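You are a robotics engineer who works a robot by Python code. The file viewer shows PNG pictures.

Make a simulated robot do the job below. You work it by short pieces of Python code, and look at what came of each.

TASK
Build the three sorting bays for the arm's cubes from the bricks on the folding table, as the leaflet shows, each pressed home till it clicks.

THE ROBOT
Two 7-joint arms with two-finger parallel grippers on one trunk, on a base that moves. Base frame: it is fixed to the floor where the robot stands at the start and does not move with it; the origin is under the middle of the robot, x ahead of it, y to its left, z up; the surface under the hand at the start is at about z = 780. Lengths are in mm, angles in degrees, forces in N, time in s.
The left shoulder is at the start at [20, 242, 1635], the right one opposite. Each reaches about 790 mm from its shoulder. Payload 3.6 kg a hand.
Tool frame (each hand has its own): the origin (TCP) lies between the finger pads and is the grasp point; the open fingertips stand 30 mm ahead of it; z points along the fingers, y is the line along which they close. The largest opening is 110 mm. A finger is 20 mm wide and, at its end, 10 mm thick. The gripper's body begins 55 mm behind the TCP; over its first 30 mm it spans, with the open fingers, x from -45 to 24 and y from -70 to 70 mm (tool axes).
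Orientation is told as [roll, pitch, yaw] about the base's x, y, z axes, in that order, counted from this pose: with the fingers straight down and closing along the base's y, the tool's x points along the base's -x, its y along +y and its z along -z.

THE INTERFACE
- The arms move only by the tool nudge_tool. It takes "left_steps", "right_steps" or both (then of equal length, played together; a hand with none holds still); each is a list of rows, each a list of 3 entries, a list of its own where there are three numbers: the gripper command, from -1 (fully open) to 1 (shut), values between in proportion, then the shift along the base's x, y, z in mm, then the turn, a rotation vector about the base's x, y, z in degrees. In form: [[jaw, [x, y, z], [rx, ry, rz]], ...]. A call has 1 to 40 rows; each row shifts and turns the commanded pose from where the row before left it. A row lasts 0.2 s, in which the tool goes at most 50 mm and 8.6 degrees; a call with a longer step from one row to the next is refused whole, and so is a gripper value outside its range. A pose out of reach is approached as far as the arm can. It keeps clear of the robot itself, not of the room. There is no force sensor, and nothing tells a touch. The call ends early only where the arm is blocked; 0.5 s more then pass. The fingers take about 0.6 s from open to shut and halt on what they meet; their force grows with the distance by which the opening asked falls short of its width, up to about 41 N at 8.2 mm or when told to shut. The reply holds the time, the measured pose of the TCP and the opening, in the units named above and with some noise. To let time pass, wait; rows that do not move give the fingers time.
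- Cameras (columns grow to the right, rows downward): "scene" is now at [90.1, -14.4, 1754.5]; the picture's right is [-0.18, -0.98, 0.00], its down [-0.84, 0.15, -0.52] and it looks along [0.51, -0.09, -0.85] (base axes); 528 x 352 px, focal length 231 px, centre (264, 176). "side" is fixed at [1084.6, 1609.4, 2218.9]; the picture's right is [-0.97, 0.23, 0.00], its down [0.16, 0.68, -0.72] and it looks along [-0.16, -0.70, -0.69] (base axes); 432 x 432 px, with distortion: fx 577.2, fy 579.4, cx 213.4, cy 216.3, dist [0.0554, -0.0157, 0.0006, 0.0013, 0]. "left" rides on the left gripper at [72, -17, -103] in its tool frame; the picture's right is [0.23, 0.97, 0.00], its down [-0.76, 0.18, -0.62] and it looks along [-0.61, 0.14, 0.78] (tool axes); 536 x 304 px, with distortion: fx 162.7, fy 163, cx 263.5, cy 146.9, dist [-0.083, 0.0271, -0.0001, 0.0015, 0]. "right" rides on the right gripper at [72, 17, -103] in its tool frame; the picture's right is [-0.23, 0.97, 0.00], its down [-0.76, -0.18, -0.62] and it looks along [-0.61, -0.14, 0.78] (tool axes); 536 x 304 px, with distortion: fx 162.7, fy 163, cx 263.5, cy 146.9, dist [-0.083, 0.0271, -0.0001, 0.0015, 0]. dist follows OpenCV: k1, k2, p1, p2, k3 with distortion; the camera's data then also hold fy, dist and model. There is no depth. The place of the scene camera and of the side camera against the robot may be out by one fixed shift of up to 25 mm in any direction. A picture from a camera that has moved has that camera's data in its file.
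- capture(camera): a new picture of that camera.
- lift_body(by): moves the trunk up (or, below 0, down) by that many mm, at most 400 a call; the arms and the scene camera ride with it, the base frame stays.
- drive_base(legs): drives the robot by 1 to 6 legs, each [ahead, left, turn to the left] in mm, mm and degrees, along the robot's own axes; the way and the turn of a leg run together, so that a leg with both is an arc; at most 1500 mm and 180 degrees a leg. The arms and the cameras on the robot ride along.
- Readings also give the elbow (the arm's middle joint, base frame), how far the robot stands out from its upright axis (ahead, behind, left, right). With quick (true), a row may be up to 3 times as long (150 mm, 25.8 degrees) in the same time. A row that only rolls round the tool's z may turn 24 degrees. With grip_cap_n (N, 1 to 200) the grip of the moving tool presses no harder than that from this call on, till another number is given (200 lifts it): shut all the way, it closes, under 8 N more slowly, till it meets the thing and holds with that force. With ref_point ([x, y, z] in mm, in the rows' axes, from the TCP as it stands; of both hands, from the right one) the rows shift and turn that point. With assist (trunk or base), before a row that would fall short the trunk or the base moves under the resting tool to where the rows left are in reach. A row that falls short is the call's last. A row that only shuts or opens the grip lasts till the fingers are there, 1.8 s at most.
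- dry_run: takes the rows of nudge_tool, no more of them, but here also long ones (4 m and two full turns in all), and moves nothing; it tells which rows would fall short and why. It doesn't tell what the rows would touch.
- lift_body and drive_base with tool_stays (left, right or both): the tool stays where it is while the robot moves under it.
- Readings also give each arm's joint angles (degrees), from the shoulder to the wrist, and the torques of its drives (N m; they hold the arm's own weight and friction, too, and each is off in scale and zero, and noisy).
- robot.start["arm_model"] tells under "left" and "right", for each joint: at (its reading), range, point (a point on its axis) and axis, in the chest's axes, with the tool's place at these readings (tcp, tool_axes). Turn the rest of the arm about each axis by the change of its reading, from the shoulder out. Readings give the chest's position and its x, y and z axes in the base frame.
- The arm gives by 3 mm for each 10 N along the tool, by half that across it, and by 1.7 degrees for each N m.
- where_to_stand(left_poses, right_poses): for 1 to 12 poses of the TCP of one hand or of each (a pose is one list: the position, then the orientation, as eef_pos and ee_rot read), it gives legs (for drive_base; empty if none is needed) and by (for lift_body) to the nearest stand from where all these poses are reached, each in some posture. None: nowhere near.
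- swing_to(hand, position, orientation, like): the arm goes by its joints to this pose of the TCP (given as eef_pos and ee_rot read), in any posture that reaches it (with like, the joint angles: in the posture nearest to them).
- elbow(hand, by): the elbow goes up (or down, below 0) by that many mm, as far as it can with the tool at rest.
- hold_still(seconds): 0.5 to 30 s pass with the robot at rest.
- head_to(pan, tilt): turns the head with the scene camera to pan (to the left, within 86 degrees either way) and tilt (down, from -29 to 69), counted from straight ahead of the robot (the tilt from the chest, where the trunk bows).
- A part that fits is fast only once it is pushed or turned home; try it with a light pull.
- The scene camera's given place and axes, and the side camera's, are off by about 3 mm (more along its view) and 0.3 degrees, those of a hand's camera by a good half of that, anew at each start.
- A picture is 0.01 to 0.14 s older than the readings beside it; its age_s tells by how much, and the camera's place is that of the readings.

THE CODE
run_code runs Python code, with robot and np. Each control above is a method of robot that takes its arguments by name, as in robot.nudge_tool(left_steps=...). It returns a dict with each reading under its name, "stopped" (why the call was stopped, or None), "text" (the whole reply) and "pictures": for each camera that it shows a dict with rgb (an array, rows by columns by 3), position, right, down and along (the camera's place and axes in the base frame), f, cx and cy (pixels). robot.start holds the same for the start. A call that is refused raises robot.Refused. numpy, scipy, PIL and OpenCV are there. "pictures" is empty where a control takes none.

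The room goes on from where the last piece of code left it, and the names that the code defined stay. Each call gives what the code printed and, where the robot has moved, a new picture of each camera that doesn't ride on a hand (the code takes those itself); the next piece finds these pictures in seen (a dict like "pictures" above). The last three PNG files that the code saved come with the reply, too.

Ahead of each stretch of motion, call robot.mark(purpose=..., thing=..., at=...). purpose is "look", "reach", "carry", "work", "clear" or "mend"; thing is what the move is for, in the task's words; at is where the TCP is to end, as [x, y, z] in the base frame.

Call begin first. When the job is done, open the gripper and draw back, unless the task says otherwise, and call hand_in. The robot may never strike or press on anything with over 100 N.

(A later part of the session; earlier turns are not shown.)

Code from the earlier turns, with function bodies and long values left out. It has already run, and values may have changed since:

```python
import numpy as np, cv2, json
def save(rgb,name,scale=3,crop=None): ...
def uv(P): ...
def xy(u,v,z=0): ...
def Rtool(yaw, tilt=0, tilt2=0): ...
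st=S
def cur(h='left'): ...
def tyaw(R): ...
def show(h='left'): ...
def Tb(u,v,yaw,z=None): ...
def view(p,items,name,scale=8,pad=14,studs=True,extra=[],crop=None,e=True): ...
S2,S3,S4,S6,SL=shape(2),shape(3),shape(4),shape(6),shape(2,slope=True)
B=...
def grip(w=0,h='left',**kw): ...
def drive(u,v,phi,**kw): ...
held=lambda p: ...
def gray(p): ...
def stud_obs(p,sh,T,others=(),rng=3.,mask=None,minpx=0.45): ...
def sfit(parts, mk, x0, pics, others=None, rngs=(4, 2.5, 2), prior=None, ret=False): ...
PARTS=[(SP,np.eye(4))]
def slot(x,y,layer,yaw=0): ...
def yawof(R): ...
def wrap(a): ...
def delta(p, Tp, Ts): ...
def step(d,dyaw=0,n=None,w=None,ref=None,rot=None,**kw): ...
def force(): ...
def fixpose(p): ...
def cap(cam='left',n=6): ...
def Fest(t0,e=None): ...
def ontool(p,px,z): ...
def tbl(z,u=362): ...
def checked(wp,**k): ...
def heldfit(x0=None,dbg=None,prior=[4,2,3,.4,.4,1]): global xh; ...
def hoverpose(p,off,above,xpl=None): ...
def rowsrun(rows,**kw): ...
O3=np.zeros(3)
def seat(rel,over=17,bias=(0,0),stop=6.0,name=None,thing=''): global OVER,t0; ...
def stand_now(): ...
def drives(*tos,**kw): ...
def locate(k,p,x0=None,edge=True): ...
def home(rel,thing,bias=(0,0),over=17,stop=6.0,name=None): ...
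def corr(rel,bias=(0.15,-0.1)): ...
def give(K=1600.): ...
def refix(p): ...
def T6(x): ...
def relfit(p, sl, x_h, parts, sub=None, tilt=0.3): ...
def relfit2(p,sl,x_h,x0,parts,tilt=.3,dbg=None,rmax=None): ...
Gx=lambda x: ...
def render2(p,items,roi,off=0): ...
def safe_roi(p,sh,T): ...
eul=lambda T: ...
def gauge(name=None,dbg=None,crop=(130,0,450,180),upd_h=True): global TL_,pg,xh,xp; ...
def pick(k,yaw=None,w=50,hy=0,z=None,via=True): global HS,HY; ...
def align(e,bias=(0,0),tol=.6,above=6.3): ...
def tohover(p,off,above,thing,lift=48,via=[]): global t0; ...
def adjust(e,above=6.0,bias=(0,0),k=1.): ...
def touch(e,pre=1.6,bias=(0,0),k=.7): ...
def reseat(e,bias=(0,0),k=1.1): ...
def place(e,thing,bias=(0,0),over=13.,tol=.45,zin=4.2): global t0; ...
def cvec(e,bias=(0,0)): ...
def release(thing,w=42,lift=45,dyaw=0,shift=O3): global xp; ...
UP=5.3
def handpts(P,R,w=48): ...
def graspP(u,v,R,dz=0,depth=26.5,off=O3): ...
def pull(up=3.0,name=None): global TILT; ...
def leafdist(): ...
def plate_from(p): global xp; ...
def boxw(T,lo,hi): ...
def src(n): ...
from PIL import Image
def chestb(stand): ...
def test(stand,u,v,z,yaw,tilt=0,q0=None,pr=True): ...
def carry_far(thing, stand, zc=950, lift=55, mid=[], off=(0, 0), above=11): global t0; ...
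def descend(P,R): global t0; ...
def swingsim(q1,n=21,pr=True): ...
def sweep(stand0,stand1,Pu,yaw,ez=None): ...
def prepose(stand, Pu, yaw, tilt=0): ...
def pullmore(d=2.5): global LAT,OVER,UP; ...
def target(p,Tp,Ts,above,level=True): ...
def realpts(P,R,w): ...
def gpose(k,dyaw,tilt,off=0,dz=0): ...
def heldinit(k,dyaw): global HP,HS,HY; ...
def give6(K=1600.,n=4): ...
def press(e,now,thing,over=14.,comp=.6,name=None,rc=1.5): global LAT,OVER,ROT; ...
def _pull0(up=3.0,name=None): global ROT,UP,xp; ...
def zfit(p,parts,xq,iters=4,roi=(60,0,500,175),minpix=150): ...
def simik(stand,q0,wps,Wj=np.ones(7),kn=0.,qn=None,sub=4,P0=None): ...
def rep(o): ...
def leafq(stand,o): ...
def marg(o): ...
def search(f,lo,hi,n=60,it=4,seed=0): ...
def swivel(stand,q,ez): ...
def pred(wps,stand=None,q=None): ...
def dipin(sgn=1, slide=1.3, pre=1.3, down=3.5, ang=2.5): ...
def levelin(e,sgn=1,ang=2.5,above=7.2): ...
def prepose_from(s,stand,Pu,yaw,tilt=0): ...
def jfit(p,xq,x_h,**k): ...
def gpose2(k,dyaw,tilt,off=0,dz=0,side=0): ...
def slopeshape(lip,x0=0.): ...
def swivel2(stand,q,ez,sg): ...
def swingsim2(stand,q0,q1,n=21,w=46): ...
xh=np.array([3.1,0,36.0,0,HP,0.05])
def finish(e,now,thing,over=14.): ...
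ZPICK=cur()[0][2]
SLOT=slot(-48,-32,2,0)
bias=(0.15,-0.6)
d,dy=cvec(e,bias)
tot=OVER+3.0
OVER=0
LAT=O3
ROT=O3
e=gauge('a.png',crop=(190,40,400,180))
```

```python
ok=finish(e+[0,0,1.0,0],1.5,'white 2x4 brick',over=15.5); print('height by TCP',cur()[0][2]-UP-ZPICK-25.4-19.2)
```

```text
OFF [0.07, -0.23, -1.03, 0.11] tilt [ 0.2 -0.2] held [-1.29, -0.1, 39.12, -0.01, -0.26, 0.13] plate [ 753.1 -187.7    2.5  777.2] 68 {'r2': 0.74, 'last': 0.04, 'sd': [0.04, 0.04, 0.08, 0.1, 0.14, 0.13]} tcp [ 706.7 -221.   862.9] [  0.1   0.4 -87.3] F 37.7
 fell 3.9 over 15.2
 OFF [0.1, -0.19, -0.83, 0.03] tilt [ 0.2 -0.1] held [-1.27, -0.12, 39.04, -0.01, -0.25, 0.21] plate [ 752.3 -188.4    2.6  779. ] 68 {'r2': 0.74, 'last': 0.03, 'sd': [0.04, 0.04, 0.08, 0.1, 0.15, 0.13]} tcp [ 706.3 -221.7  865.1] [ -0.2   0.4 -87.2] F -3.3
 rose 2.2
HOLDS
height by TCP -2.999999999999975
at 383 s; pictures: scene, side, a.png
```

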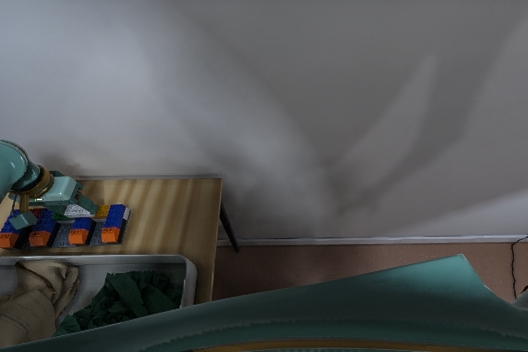

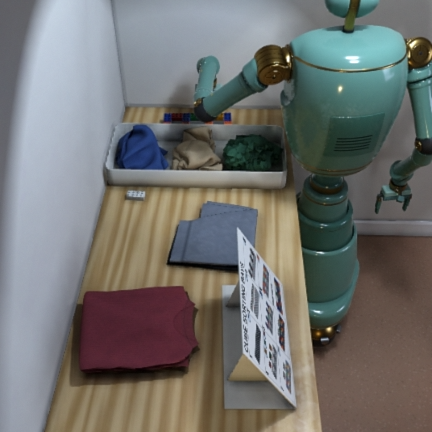

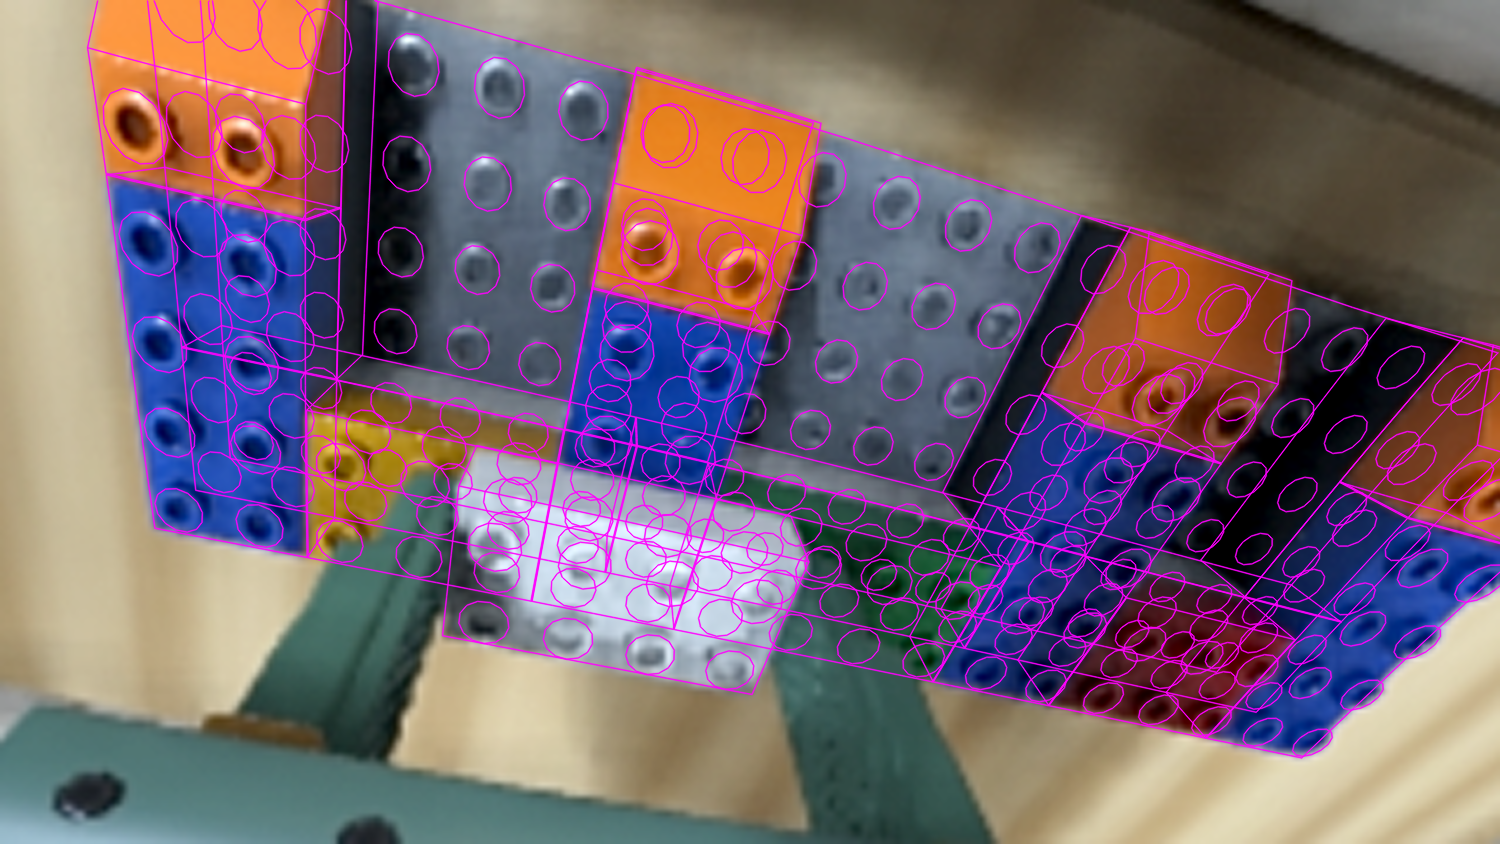

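```python
B['w4A'][1]=np.array([958.5,258.5,-3.3])
Pg,Rg=gpose('w4A',-90,0,off=0,dz=-0.5)
wp0=[(xy(790,-125,944),Rtool(-89),78),(xy(880,40,944),Rtool(-91),78),(xy(952,240,944),Rg,78),(Pg+[0,0,70],Rg,78),(Pg+[0,0,43],Rg,78)]
o=pred([(cur()[0]+[0,0,36],cur()[1],0)]+wp0); assert marg(o)>5
back=[(Pg,Rg,0),(Pg+[0,0,70],Rg,0),(xy(940,238,947),Rg,0),(xy(880,30,947),Rtool(-90),0),(xy(808,-170,947),Rtool(-88),0),(xy(802,-217,905),Rtool(-88),0),(xy(802,-217,865),Rtool(-88),0)]
o2=pred(back,q=o[-1,:7]); assert marg(o2)>3
up=release('white 2x4 brick',w=74,lift=36); HP=0.
robot.mark(purpose='reach',thing='white 2x4 brick',at=[float(x) for x in Pg])
checked([up]+wp0,v=45,blend=25); show()
p=cap(); locate('w4A',p); view(p,[(S4,Tb(*B['w4A'][1]))],'a.png',pad=30)
```

```text
end [ -29.   37.   74.   66.   79. -111.  -48.  670.  282. 1067.] qmin [ -37.   37.  -17.   66.   79. -128.  -48.] qmax [  23.   63.   78.  106.  103. -111.   52.] elb z 1053.0 1124.0
end [  26.   47.  -12.   76.   84. -112.   27.  722.   61. 1067.] qmin [ -36.   36.  -12.   60.   74. -131.  -54.] qmax [  26.   63.   78.  103.  103. -104.   37.] elb z 1061.0 1125.0
released w 74.3
t 387.8 stopped None left tcp [958.5 260.6 863.1] rot [  0.1  -0.1 -93.8] w 78.4 elbow [ 671.2  287.7 1066.5] q [-29.2, 37.1, 73.7, 65.9, 79.0, -111.2, -48.6] stand [ 238.5  135.   -80.2 -369.9]
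w4A [([958.2, 258.5, -2.6], 0.54), ([958.1, 258.5, -2.7], 0.54)] [0.26, 0.22, 0.57]
at 388 s; pictures: scene, side, a.png
```

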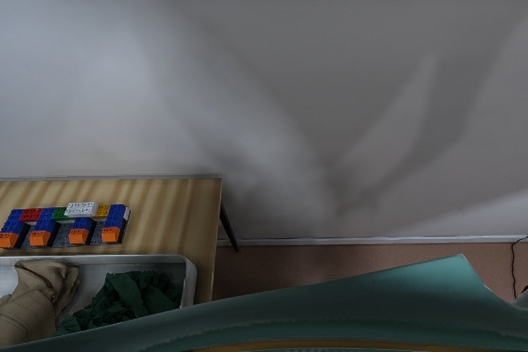

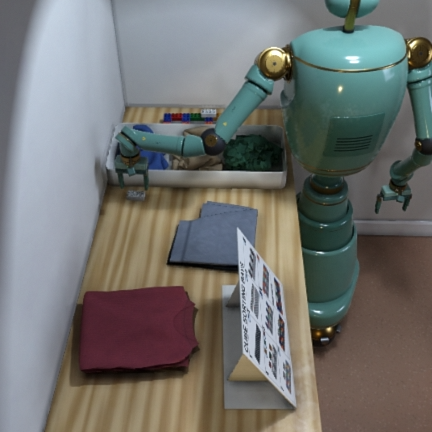

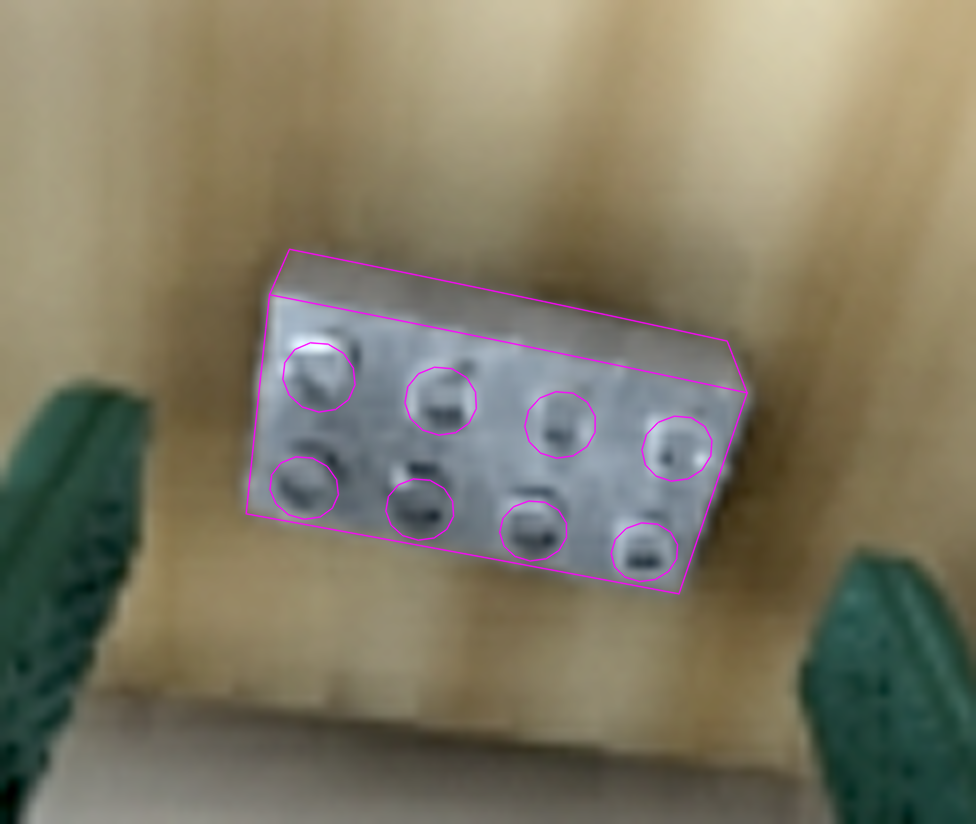

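```python
HPR=(2,.3,2,.12,.25,.5); h_=xh.copy(); h_[4]=-0.27; HP=-0.27
for it in range(2):
    Tp_,h_,Tl_,i_=jfit(pg,np.array([752.3,-188.4,2.6,779.]),h_,parts=PARTS[:-1],tilt=2); print('free gauge at home',(Tl_[:3,3]-SLOT[:3,3]).round(2),h_.round(2),i_)
BW=Tl_[:3,3]-SLOT[:3,3]
B['w4A'][1][2]=-2.9
Pg,Rg=gpose('w4A',-90,0,off=0,dz=-0.5)
checked([(Pg,Rg,77)],v=36); show(); x0=heldinit('w4A',-90); HP=x0[4]; ZPICK=cur()[0][2]
grip(0); p=heldfit(x0,prior=[4,1,1.5,.15,.4,.7],dbg='b.png')
assert 61<st['left_grip_width']<63
SLOT=slot(48,-32,2,0); xp=np.array([752.8,-188.2,2.55,777.6])
P,R=hoverpose(p,(0,0),11.5); print(uv(P),tyaw(R)); robot.mark(purpose='carry',thing='white 2x4 brick',at=[float(x) for x in P-[0,0,11.5]])
P0,R_=cur()
wp=[(P0+[0,0,72],R_,0),(xy(942,240,947),R_,0),(xy(880,30,947),Rtool(-90),0),(xy(810,-170,947),R,0),(P+[0,0,32],R,0),(P,R,0)]; o=pred(wp); assert marg(o)>3
checked(wp,blend=22,v=45); show(); t0=np.array(st['left_joint torques'])
e=gauge('a.png'); e=gauge(); print('height by TCP',cur()[0][2]-ZPICK-25.4-19.2)
```

```text
free gauge at home [ 0.  -0.1 -0.3] [-1.1 -0.2 38.5 -0.  -0.3  0.2] {'r2': 0.74, 'last': 0.05, 'sd': [0.04, 0.04, 0.08, 0.21, 0.15, 0.45]}
free gauge at home [ 0.   0.  -0.1] [-1.1 -0.2 38.3 -0.  -0.3  0.2] {'r2': 0.74, 'last': 0.05, 'sd': [0.04, 0.04, 0.08, 0.22, 0.15, 0.45]}
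t 388.8 stopped None left tcp [958.7 258.7 816.6] rot [  0.2  -0.1 -92.8] w 76.7 elbow [ 672.7  274.2 1057.8] q [-25.6, 37.2, 69.5, 57.9, 72.9, -101.3, -54.8] stand [ 238.5  135.1  -80.2 -369.9]
x0 [-0.2  0.  35.6  0.   0.1  0.1]
 held [0.38, -0.23, 36.07, 0.01, 0.07, -0.04] 0.55 [0.47, 0.18, 0.69, 0.15, 0.38, 0.39] w 62.3
[ 802.4 -218.3  873.2] [  0.   -0.1 -87.5]
end [  26.   48.  -13.   77.   86. -112.   28.  727.   61. 1072.] qmin [ -37.   36.  -13.   62.   76. -130.  -51.] qmax [  27.   64.   78.  102.  103. -106.   38.] elb z 1064.0 1129.0
t 393.7 stopped None left tcp [ 801.9 -218.   873.5] rot [ -0.1   0.  -87.3] w 62.3 elbow [ 714.2   57.6 1068.9] q [26.8, 45.2, -11.3, 75.0, 83.9, -114.3, 27.7] stand [ 238.2  136.3  -80.2 -369.8]
 OFF [-1.36, -0.44, 12.19, 0.4] tilt [ 0.2 -0. ] held [0.15, -0.23, 35.99, -0.01, 0.07, -0.17] plate [ 753.5 -187.7    2.5  777.8] 64 {'r2': 0.74, 'last': 0.04, 'sd': [0.05, 0.04, 0.08, 0.23, 0.14, 0.46]} tcp [ 801.9 -218.   873.5] [ -0.1   0.  -87.3] F -0.0
 OFF [-1.37, -0.42, 12.25, 0.44] tilt [ 0.2 -0. ] held [0.17, -0.24, 35.93, -0.01, 0.08, -0.21] plate [ 753.4 -187.7    2.5  777.8] 64 {'r2': 0.74, 'last': 0.05, 'sd': [0.05, 0.04, 0.08, 0.22, 0.13, 0.45]} tcp [ 801.9 -218.   873.5] [ -0.1   0.  -87.3] F -0.0
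height by TCP 12.29999999999998
at 394 s; pictures: scene, side, b.png, a.png
```

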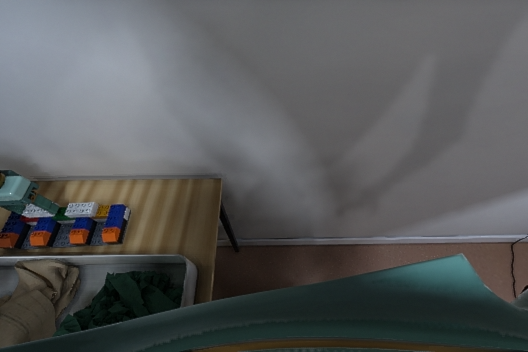

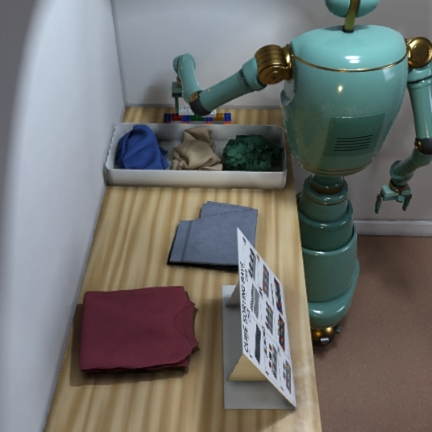

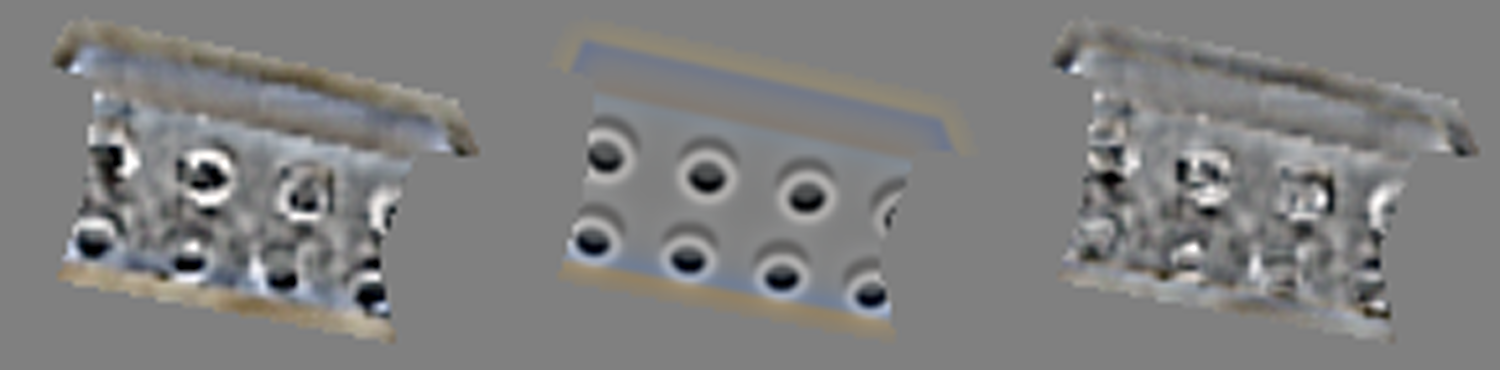

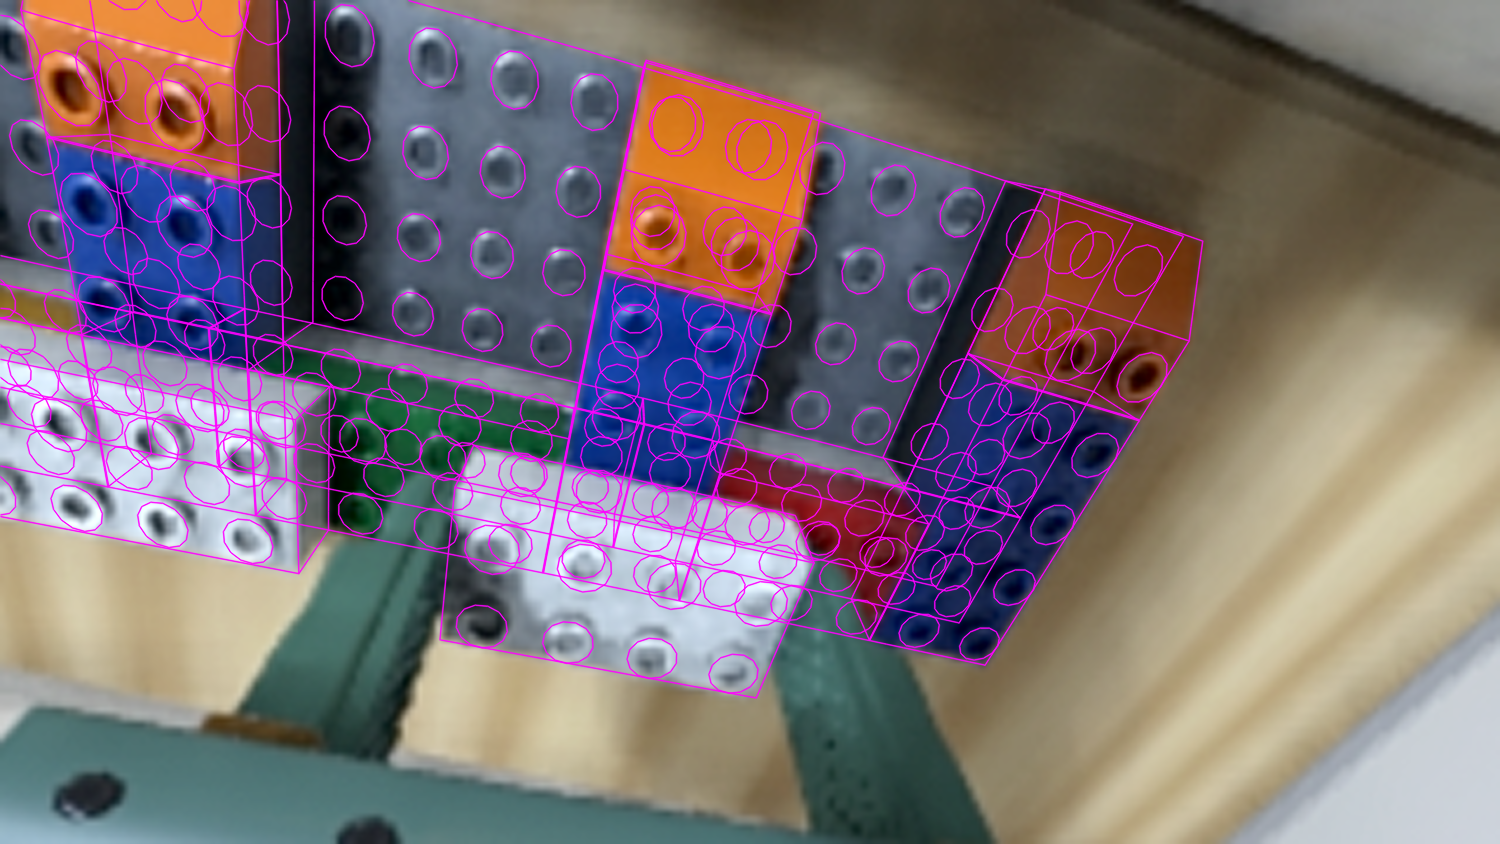

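```python
e=align(e,(0,0),tol=.55,above=6.8); t0=np.array(st['left_joint torques']); touch(e,bias=(0,0)); e=gauge('a.png',crop=(190,40,400,180))
```

```text
OFF [0.11, 0.59, 7.14, -0.0] tilt [0.3 0. ] held [0.11, -0.26, 35.93, -0.01, 0.06, -0.28] plate [ 753.1 -188.2    2.6  778.3] 64 {'r2': 0.74, 'last': 0.06, 'sd': [0.05, 0.04, 0.08, 0.22, 0.13, 0.44]} tcp [ 802.9 -217.4  868.9] [ -0.1   0.1 -87.7] F -1.0
 OFF [-0.94, -1.03, 6.01, 0.0] tilt [ 0.2 -0. ] held [0.04, -0.28, 36.05, -0.02, 0.06, -0.26] plate [ 753.9 -190.1    2.5  778.2] 63 {'r2': 0.76, 'last': 0.08, 'sd': [0.04, 0.04, 0.08, 0.22, 0.13, 0.45]} tcp [ 802.7 -220.9  868. ] [ -0.1   0.  -87.8] F -0.7
 OFF [0.45, 0.91, 6.44, 0.02] tilt [ 0.2 -0. ] held [0.01, -0.27, 36.1, -0.01, 0.06, -0.28] plate [ 753.1 -187.9    2.6  778.2] 64 {'r2': 0.75, 'last': 0.04, 'sd': [0.04, 0.04, 0.08, 0.22, 0.13, 0.46]} tcp [ 803.3 -216.6  868.3] [ -0.1   0.  -87.7] F -0.8
 OFF [-0.56, -0.34, 6.02, 0.03] tilt [0.2 0. ] held [-0.03, -0.28, 36.18, -0.01, 0.06, -0.3] plate [ 753.5 -189.5    2.5  777.9] 63 {'r2': 0.75, 'last': 0.06, 'sd': [0.04, 0.04, 0.08, 0.22, 0.13, 0.46]} tcp [ 802.7 -219.6  867.7] [ -0.1   0.  -87.8] F -0.7
 OFF [0.51, -0.76, 4.74, 0.02] tilt [ 0.1 -0.1] held [-0.06, -0.26, 36.23, -0.01, 0.06, -0.3] plate [ 754.3 -190.4    2.5  777.4] 63 {'r2': 0.75, 'last': 0.04, 'sd': [0.04, 0.04, 0.08, 0.23, 0.13, 0.46]} tcp [ 804.4 -220.8  866. ] [  0.1  -0.1 -87.8] F 6.0
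at 397 s; pictures: scene, side, a.png
```

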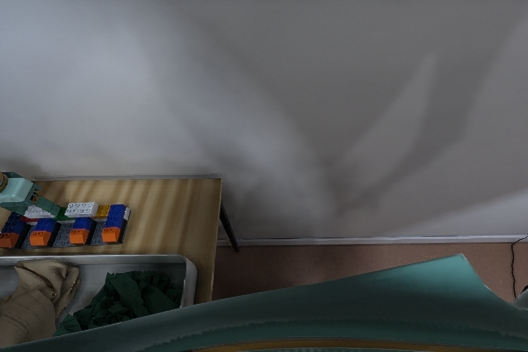

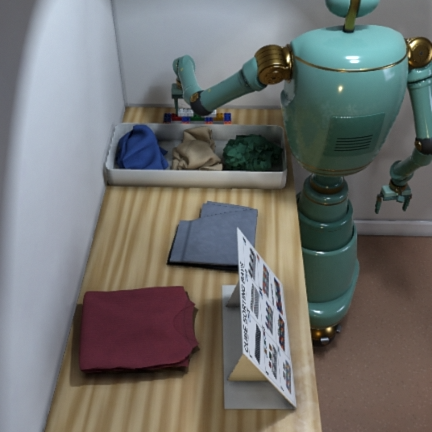

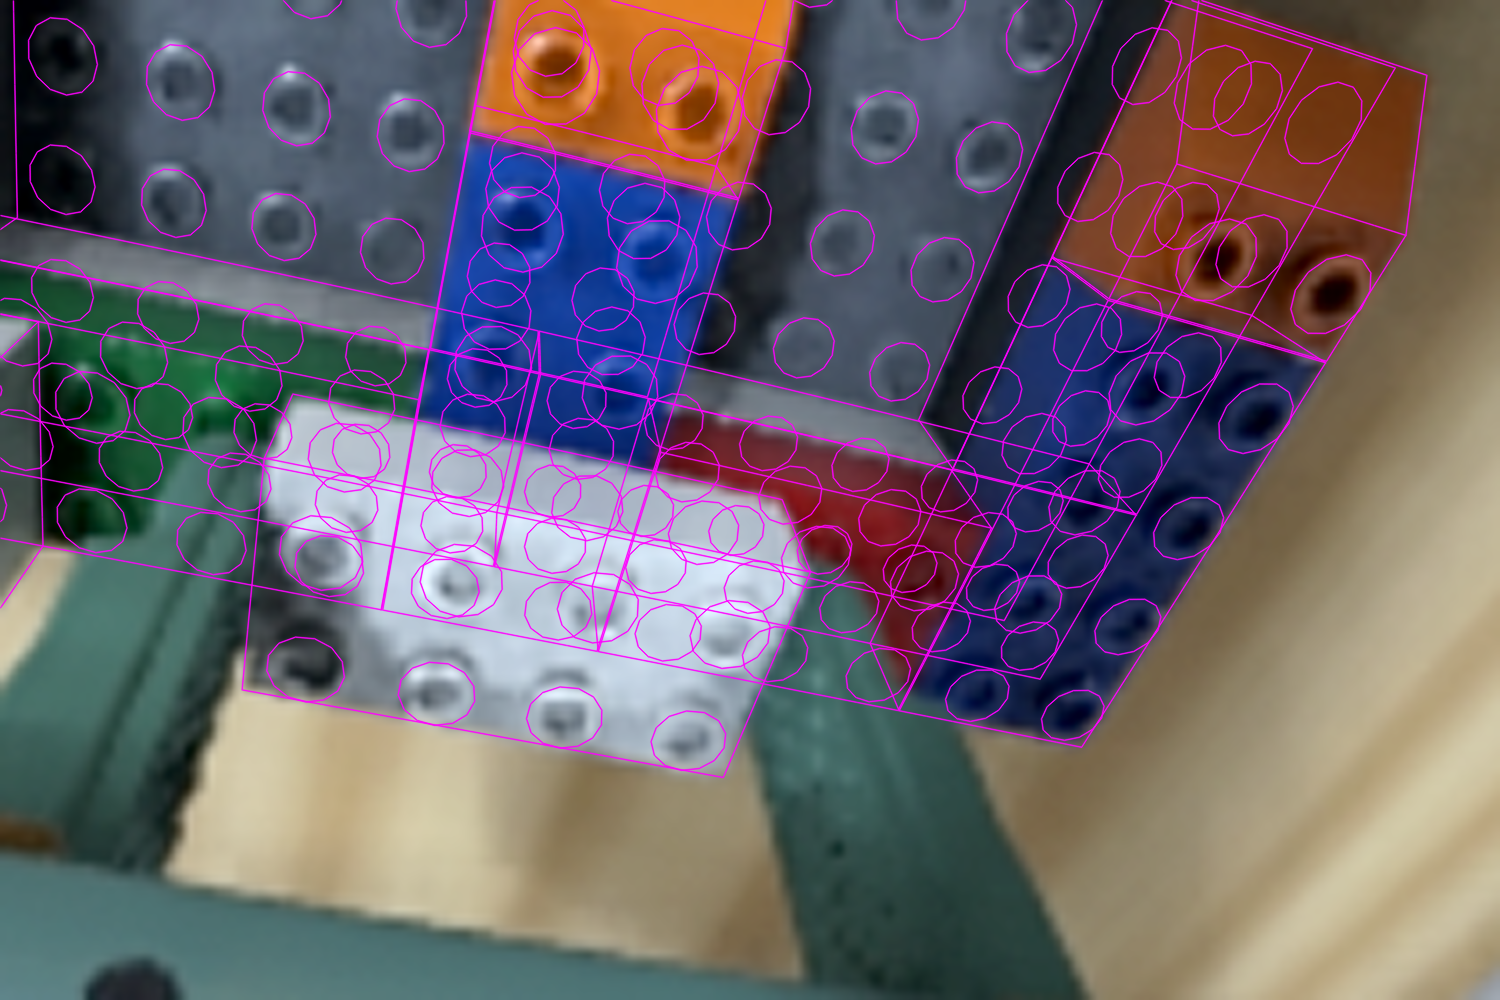

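```python
Rp=Tb(*xp)[:3,:3]; d=Rp@np.array([-0.58,1.06,0])
rowsrun([(0,d*.2+[0,0,1.5],O3),(0,d*.3+[0,0,.2],O3),(0,d*.3,O3),(0,d*.2+[0,0,-.5],O3),(0,[0,0,-.6],O3)])
e=gauge('a.png',crop=(190,40,400,180))
```

```text
OFF [-0.02, 0.15, 4.03, -0.07] tilt [0.2 0. ] held [-0.01, -0.27, 36.17, -0.01, 0.07, -0.26] plate [ 754.  -188.8    2.6  777.4] 62 {'r2': 0.75, 'last': 0.07, 'sd': [0.04, 0.04, 0.08, 0.23, 0.13, 0.47]} tcp [ 803.9 -218.4  865.1] [ -0.2   0.1 -87.7] F 2.9
at 398 s; pictures: scene, side, a.png
```

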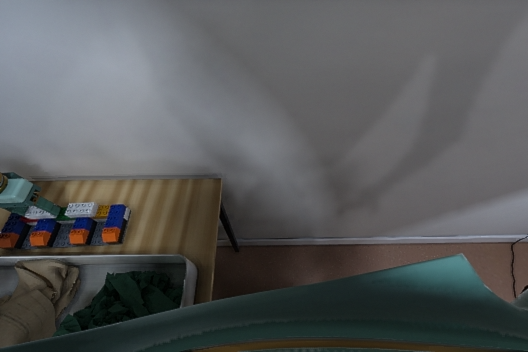

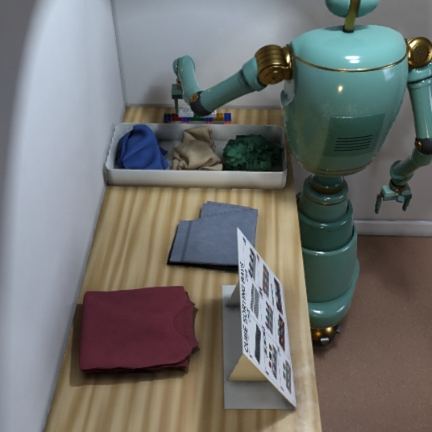

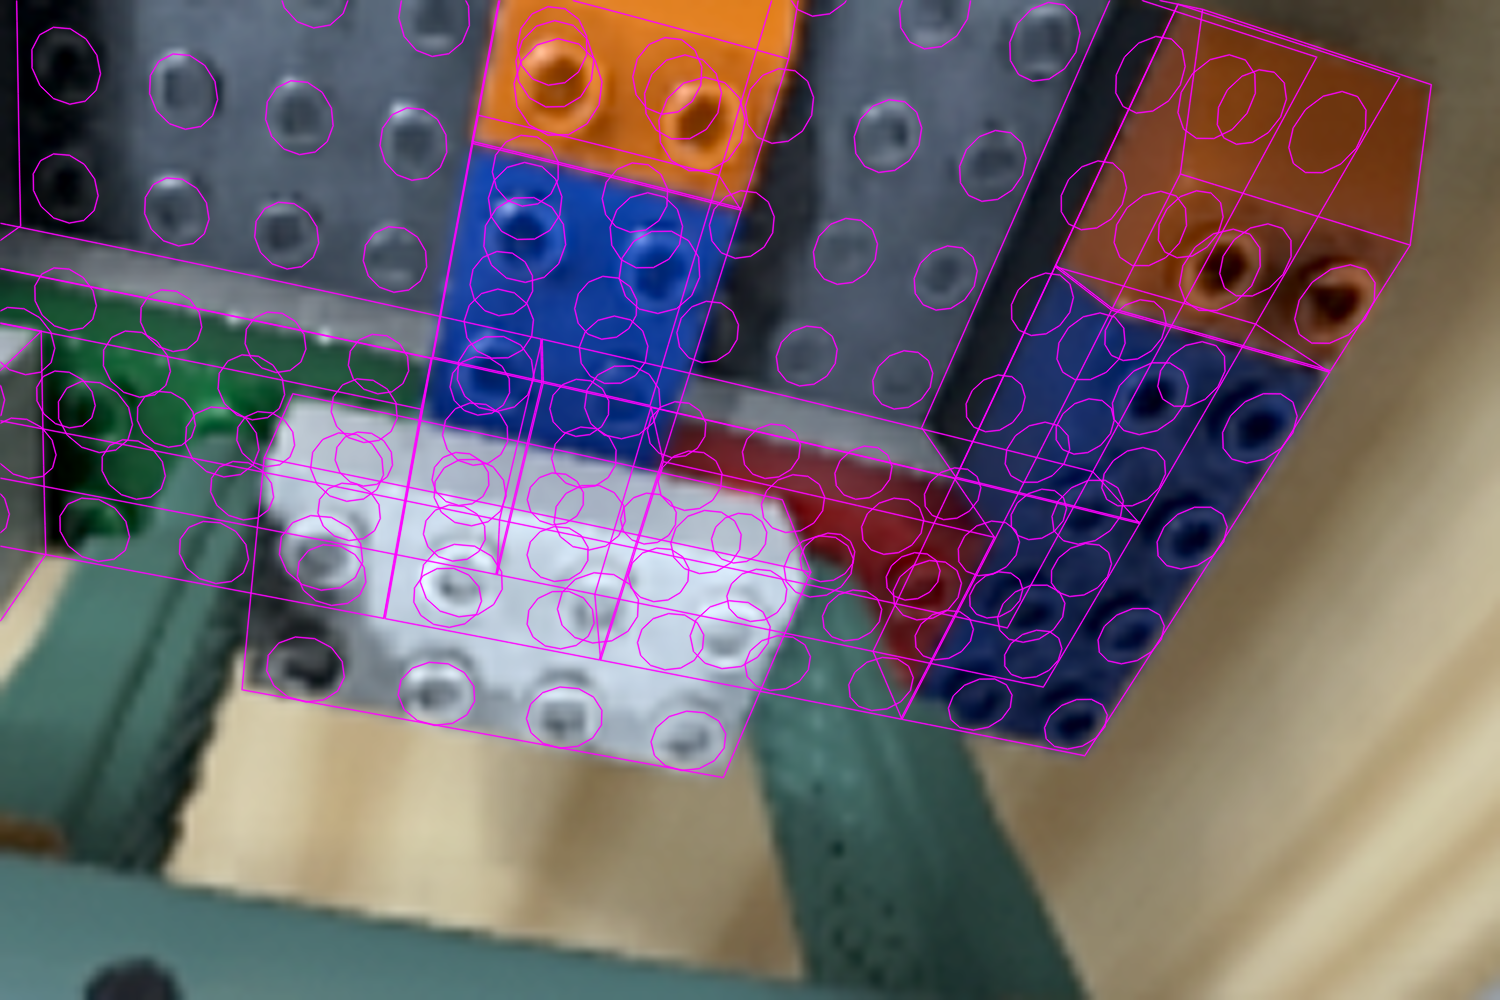

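```python
ok=finish(e-[0,0,.4,0],1.3,'white 2x4 brick',over=15.5); print('height by TCP',cur()[0][2]-UP-ZPICK-25.4-19.2)
```

```text
OFF [-0.09, 0.11, 0.22, -0.05] tilt [ 0.3 -0. ] held [-0.11, -0.26, 36.35, -0.01, 0.08, -0.24] plate [ 753.6 -188.3    2.6  776.5] 63 {'r2': 0.75, 'last': 0.06, 'sd': [0.04, 0.04, 0.07, 0.23, 0.13, 0.45]} tcp [ 803.4 -217.8  860.5] [ -0.1   0.1 -87.7] F 37.7
 fell 4.6 over 14.5
 OFF [-0.06, 0.04, 0.08, -0.06] tilt [ 0.2 -0. ] held [-0.19, -0.26, 36.49, -0.01, 0.08, -0.22] plate [ 754.2 -187.9    2.6  781.2] 63 {'r2': 0.75, 'last': 0.11, 'sd': [0.04, 0.04, 0.07, 0.22, 0.13, 0.44]} tcp [ 804.2 -217.5  865. ] [ -0.3   0.1 -87.7] F -3.4
 rose 4.5
HOLDS
height by TCP -0.7000000000000206
at 401 s; pictures: scene, side, a.png
```

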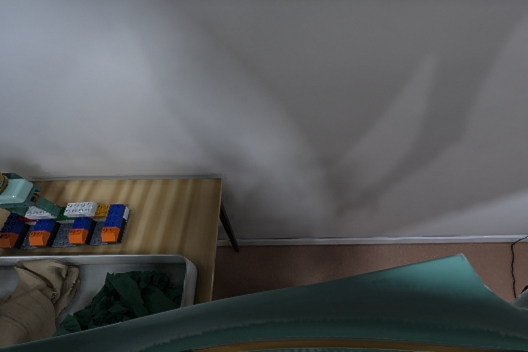

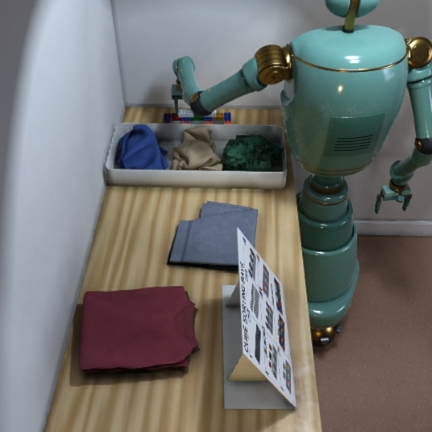

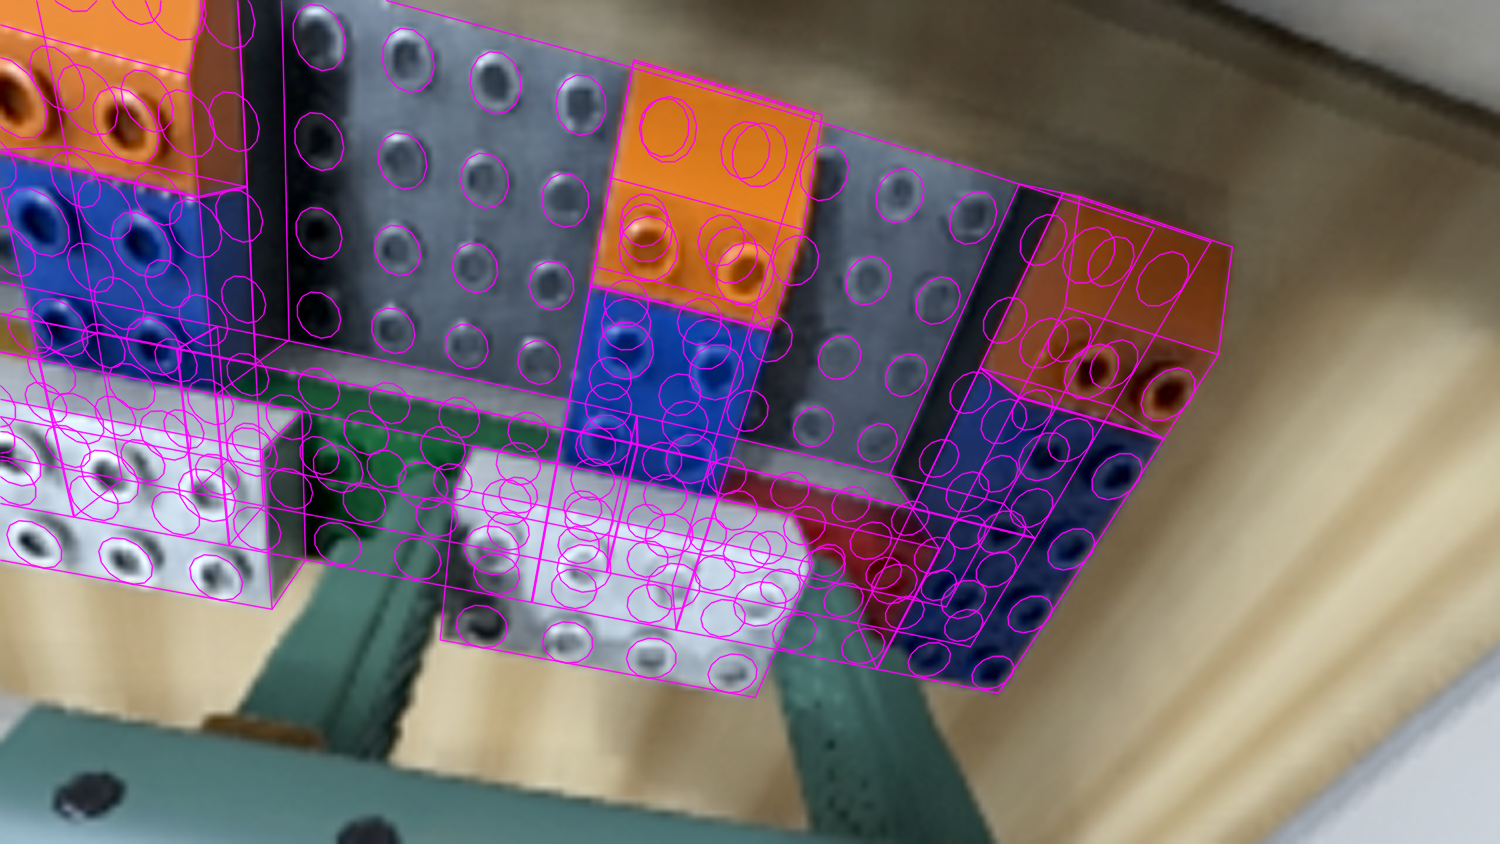

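```python
pA=pg; xA=xp.copy()
up=release('white 2x4 brick',w=74,lift=36)
checked([up,(xy(770,-165,915),Rtool(-88),100)],v=40,blend=18); show()
p=cap(); save(p['rgb'],'a.png',2.6)
xq,i=sfit(PARTS,lambda x,p:Tb(*x),xp,[p],prior=[10,10,3,3]); print(xq,i); pB=p; xB=xq
_=zfit(p,PARTS,xq,iters=3,roi=(100,30,440,180),minpix=100)
```

```text
released w 74.5
t 403.0 stopped None left tcp [ 768.9 -165.3  915.5] rot [  0.1   0.  -88.5] w 100.3 elbow [ 742.4  123.6 1088.9] q [12.1, 55.3, -6.0, 97.8, 96.4, -119.1, 41.9] stand [ 238.1  135.   -80.3 -370.5]
[ 752.8 -187.1    2.4  779. ] {'n': 41, 'med': 0.4, 'sd': [0.1, 0.13, 0.06, 0.21]}
a [ 0.2  0.  -0.9  0.  -0.1  0.1] last 0.29 [0,-32,L0] 1.35±0.47 [96,-32,L0] 1.24±0.60 [-96,-32,L0] 0.92±0.81 [-128,16,L0] -0.41±0.51 [-48,16,L0] 0.01±1.09 [128,16,L0] -0.97±0.74 [48,16,L0] 0.32±1.10 [-88,-32,L1] -0.23±0.49 [0,-32,L1] -0.93±0.48 [88,-32,L1] -0.82±0.70 [-128,-16,L1] -0.28±0.31 [128,-16,L1] -0.72±0.49 [48,-16,L1] 0.12±0.54 [-48,-16,L1] 0.09±0.56 [48,32,L1] 0.40±0.60 [128,32,L1] -0.41±0.53 [-48,32,L1] 0.00±0.54 [-128,32,L1] -0.23±0.36 [-48,-32,L2] -0.57±0.44 [48,-32,L2] -0.08±0.38
at 403 s; pictures: scene, side, a.png
```

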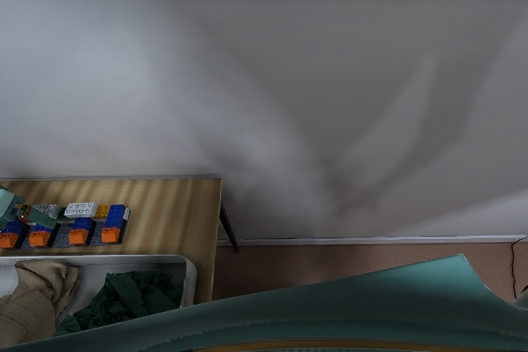

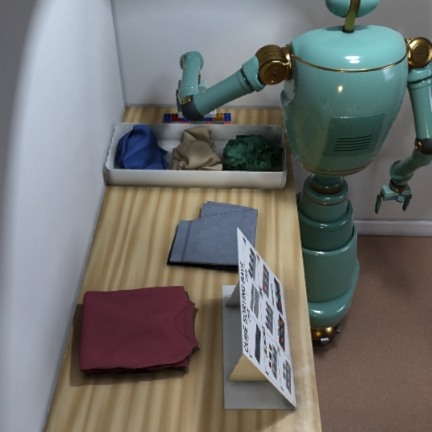

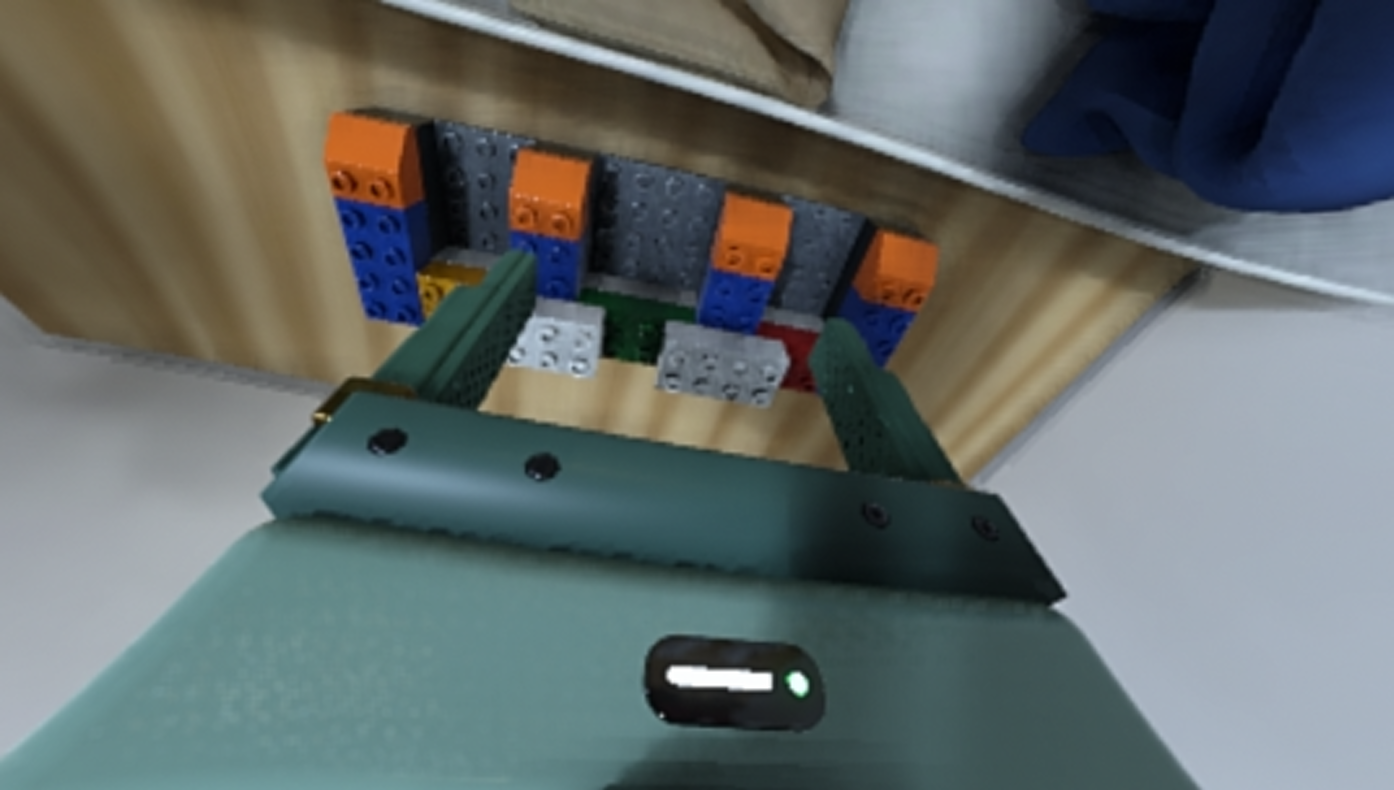

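```python
Pf=xy(745,-70,990); robot.mark(purpose='clear',thing='sorting bays',at=[float(x) for x in Pf])
wp=[(xy(760,-135,965),Rtool(-88),110),(Pf,Rtool(-88),110)]; pred(wp); checked(wp,v=42,blend=20); show()
p=cap(); ps=cap('scene'); pd=cap('side')
save(np.ascontiguousarray(p['rgb'][::-1,::-1][110:260,140:420]),'a.png',5)
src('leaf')
pics={k:v for k,v in globals().items() if isinstance(v,dict) and 'rgb' in v and 'position' in v}
print({k:(v['rgb'].shape[:2],uv(v['position']).round().tolist()) for k,v in pics.items()})
Image.fromarray(pd['rgb']).resize((1080,1080),Image.LANCZOS).save('b.png')
```

```text
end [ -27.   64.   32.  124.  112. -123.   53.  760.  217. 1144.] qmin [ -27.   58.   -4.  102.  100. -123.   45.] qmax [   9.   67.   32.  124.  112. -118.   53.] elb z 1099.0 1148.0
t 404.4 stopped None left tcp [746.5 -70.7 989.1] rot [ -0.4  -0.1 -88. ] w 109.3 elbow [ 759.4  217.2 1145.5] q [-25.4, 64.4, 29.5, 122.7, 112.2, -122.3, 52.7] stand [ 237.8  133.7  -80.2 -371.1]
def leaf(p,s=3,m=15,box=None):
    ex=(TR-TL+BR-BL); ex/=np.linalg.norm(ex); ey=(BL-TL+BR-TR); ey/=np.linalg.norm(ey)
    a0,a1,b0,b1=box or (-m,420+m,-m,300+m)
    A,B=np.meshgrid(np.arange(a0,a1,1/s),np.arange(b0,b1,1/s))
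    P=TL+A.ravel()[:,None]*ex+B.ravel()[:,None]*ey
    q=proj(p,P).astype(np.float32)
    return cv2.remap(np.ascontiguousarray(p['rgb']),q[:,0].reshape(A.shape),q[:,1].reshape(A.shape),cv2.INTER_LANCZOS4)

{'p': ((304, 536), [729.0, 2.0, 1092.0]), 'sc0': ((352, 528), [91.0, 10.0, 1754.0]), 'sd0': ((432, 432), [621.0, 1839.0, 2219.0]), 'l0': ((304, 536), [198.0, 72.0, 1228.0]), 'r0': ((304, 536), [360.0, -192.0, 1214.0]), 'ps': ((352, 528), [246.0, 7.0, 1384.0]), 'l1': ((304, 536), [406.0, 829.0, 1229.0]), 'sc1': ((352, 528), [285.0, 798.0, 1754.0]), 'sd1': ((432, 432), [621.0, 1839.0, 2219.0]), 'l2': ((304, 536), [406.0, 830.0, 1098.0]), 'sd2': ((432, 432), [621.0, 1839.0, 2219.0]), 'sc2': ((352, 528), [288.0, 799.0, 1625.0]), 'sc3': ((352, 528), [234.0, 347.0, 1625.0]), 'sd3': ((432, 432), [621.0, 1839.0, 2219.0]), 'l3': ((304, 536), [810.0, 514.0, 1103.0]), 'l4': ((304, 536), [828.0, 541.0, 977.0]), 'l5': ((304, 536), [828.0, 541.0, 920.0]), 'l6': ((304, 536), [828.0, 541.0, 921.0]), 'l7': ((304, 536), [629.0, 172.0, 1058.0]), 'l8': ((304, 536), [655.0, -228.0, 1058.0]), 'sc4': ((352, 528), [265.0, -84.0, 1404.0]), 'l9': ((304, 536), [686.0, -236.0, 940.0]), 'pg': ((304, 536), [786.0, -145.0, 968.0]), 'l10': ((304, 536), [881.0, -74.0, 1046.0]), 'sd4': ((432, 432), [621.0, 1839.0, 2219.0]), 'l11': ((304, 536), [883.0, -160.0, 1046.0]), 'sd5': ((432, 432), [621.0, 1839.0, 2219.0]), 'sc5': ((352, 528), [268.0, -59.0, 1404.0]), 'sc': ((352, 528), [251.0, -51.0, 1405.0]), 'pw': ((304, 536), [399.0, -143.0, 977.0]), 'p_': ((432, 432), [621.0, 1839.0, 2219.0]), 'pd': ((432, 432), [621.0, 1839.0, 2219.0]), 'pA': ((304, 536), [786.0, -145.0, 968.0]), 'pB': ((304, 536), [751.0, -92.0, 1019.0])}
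at 404 s; pictures: scene, side, a.png, b.png
```

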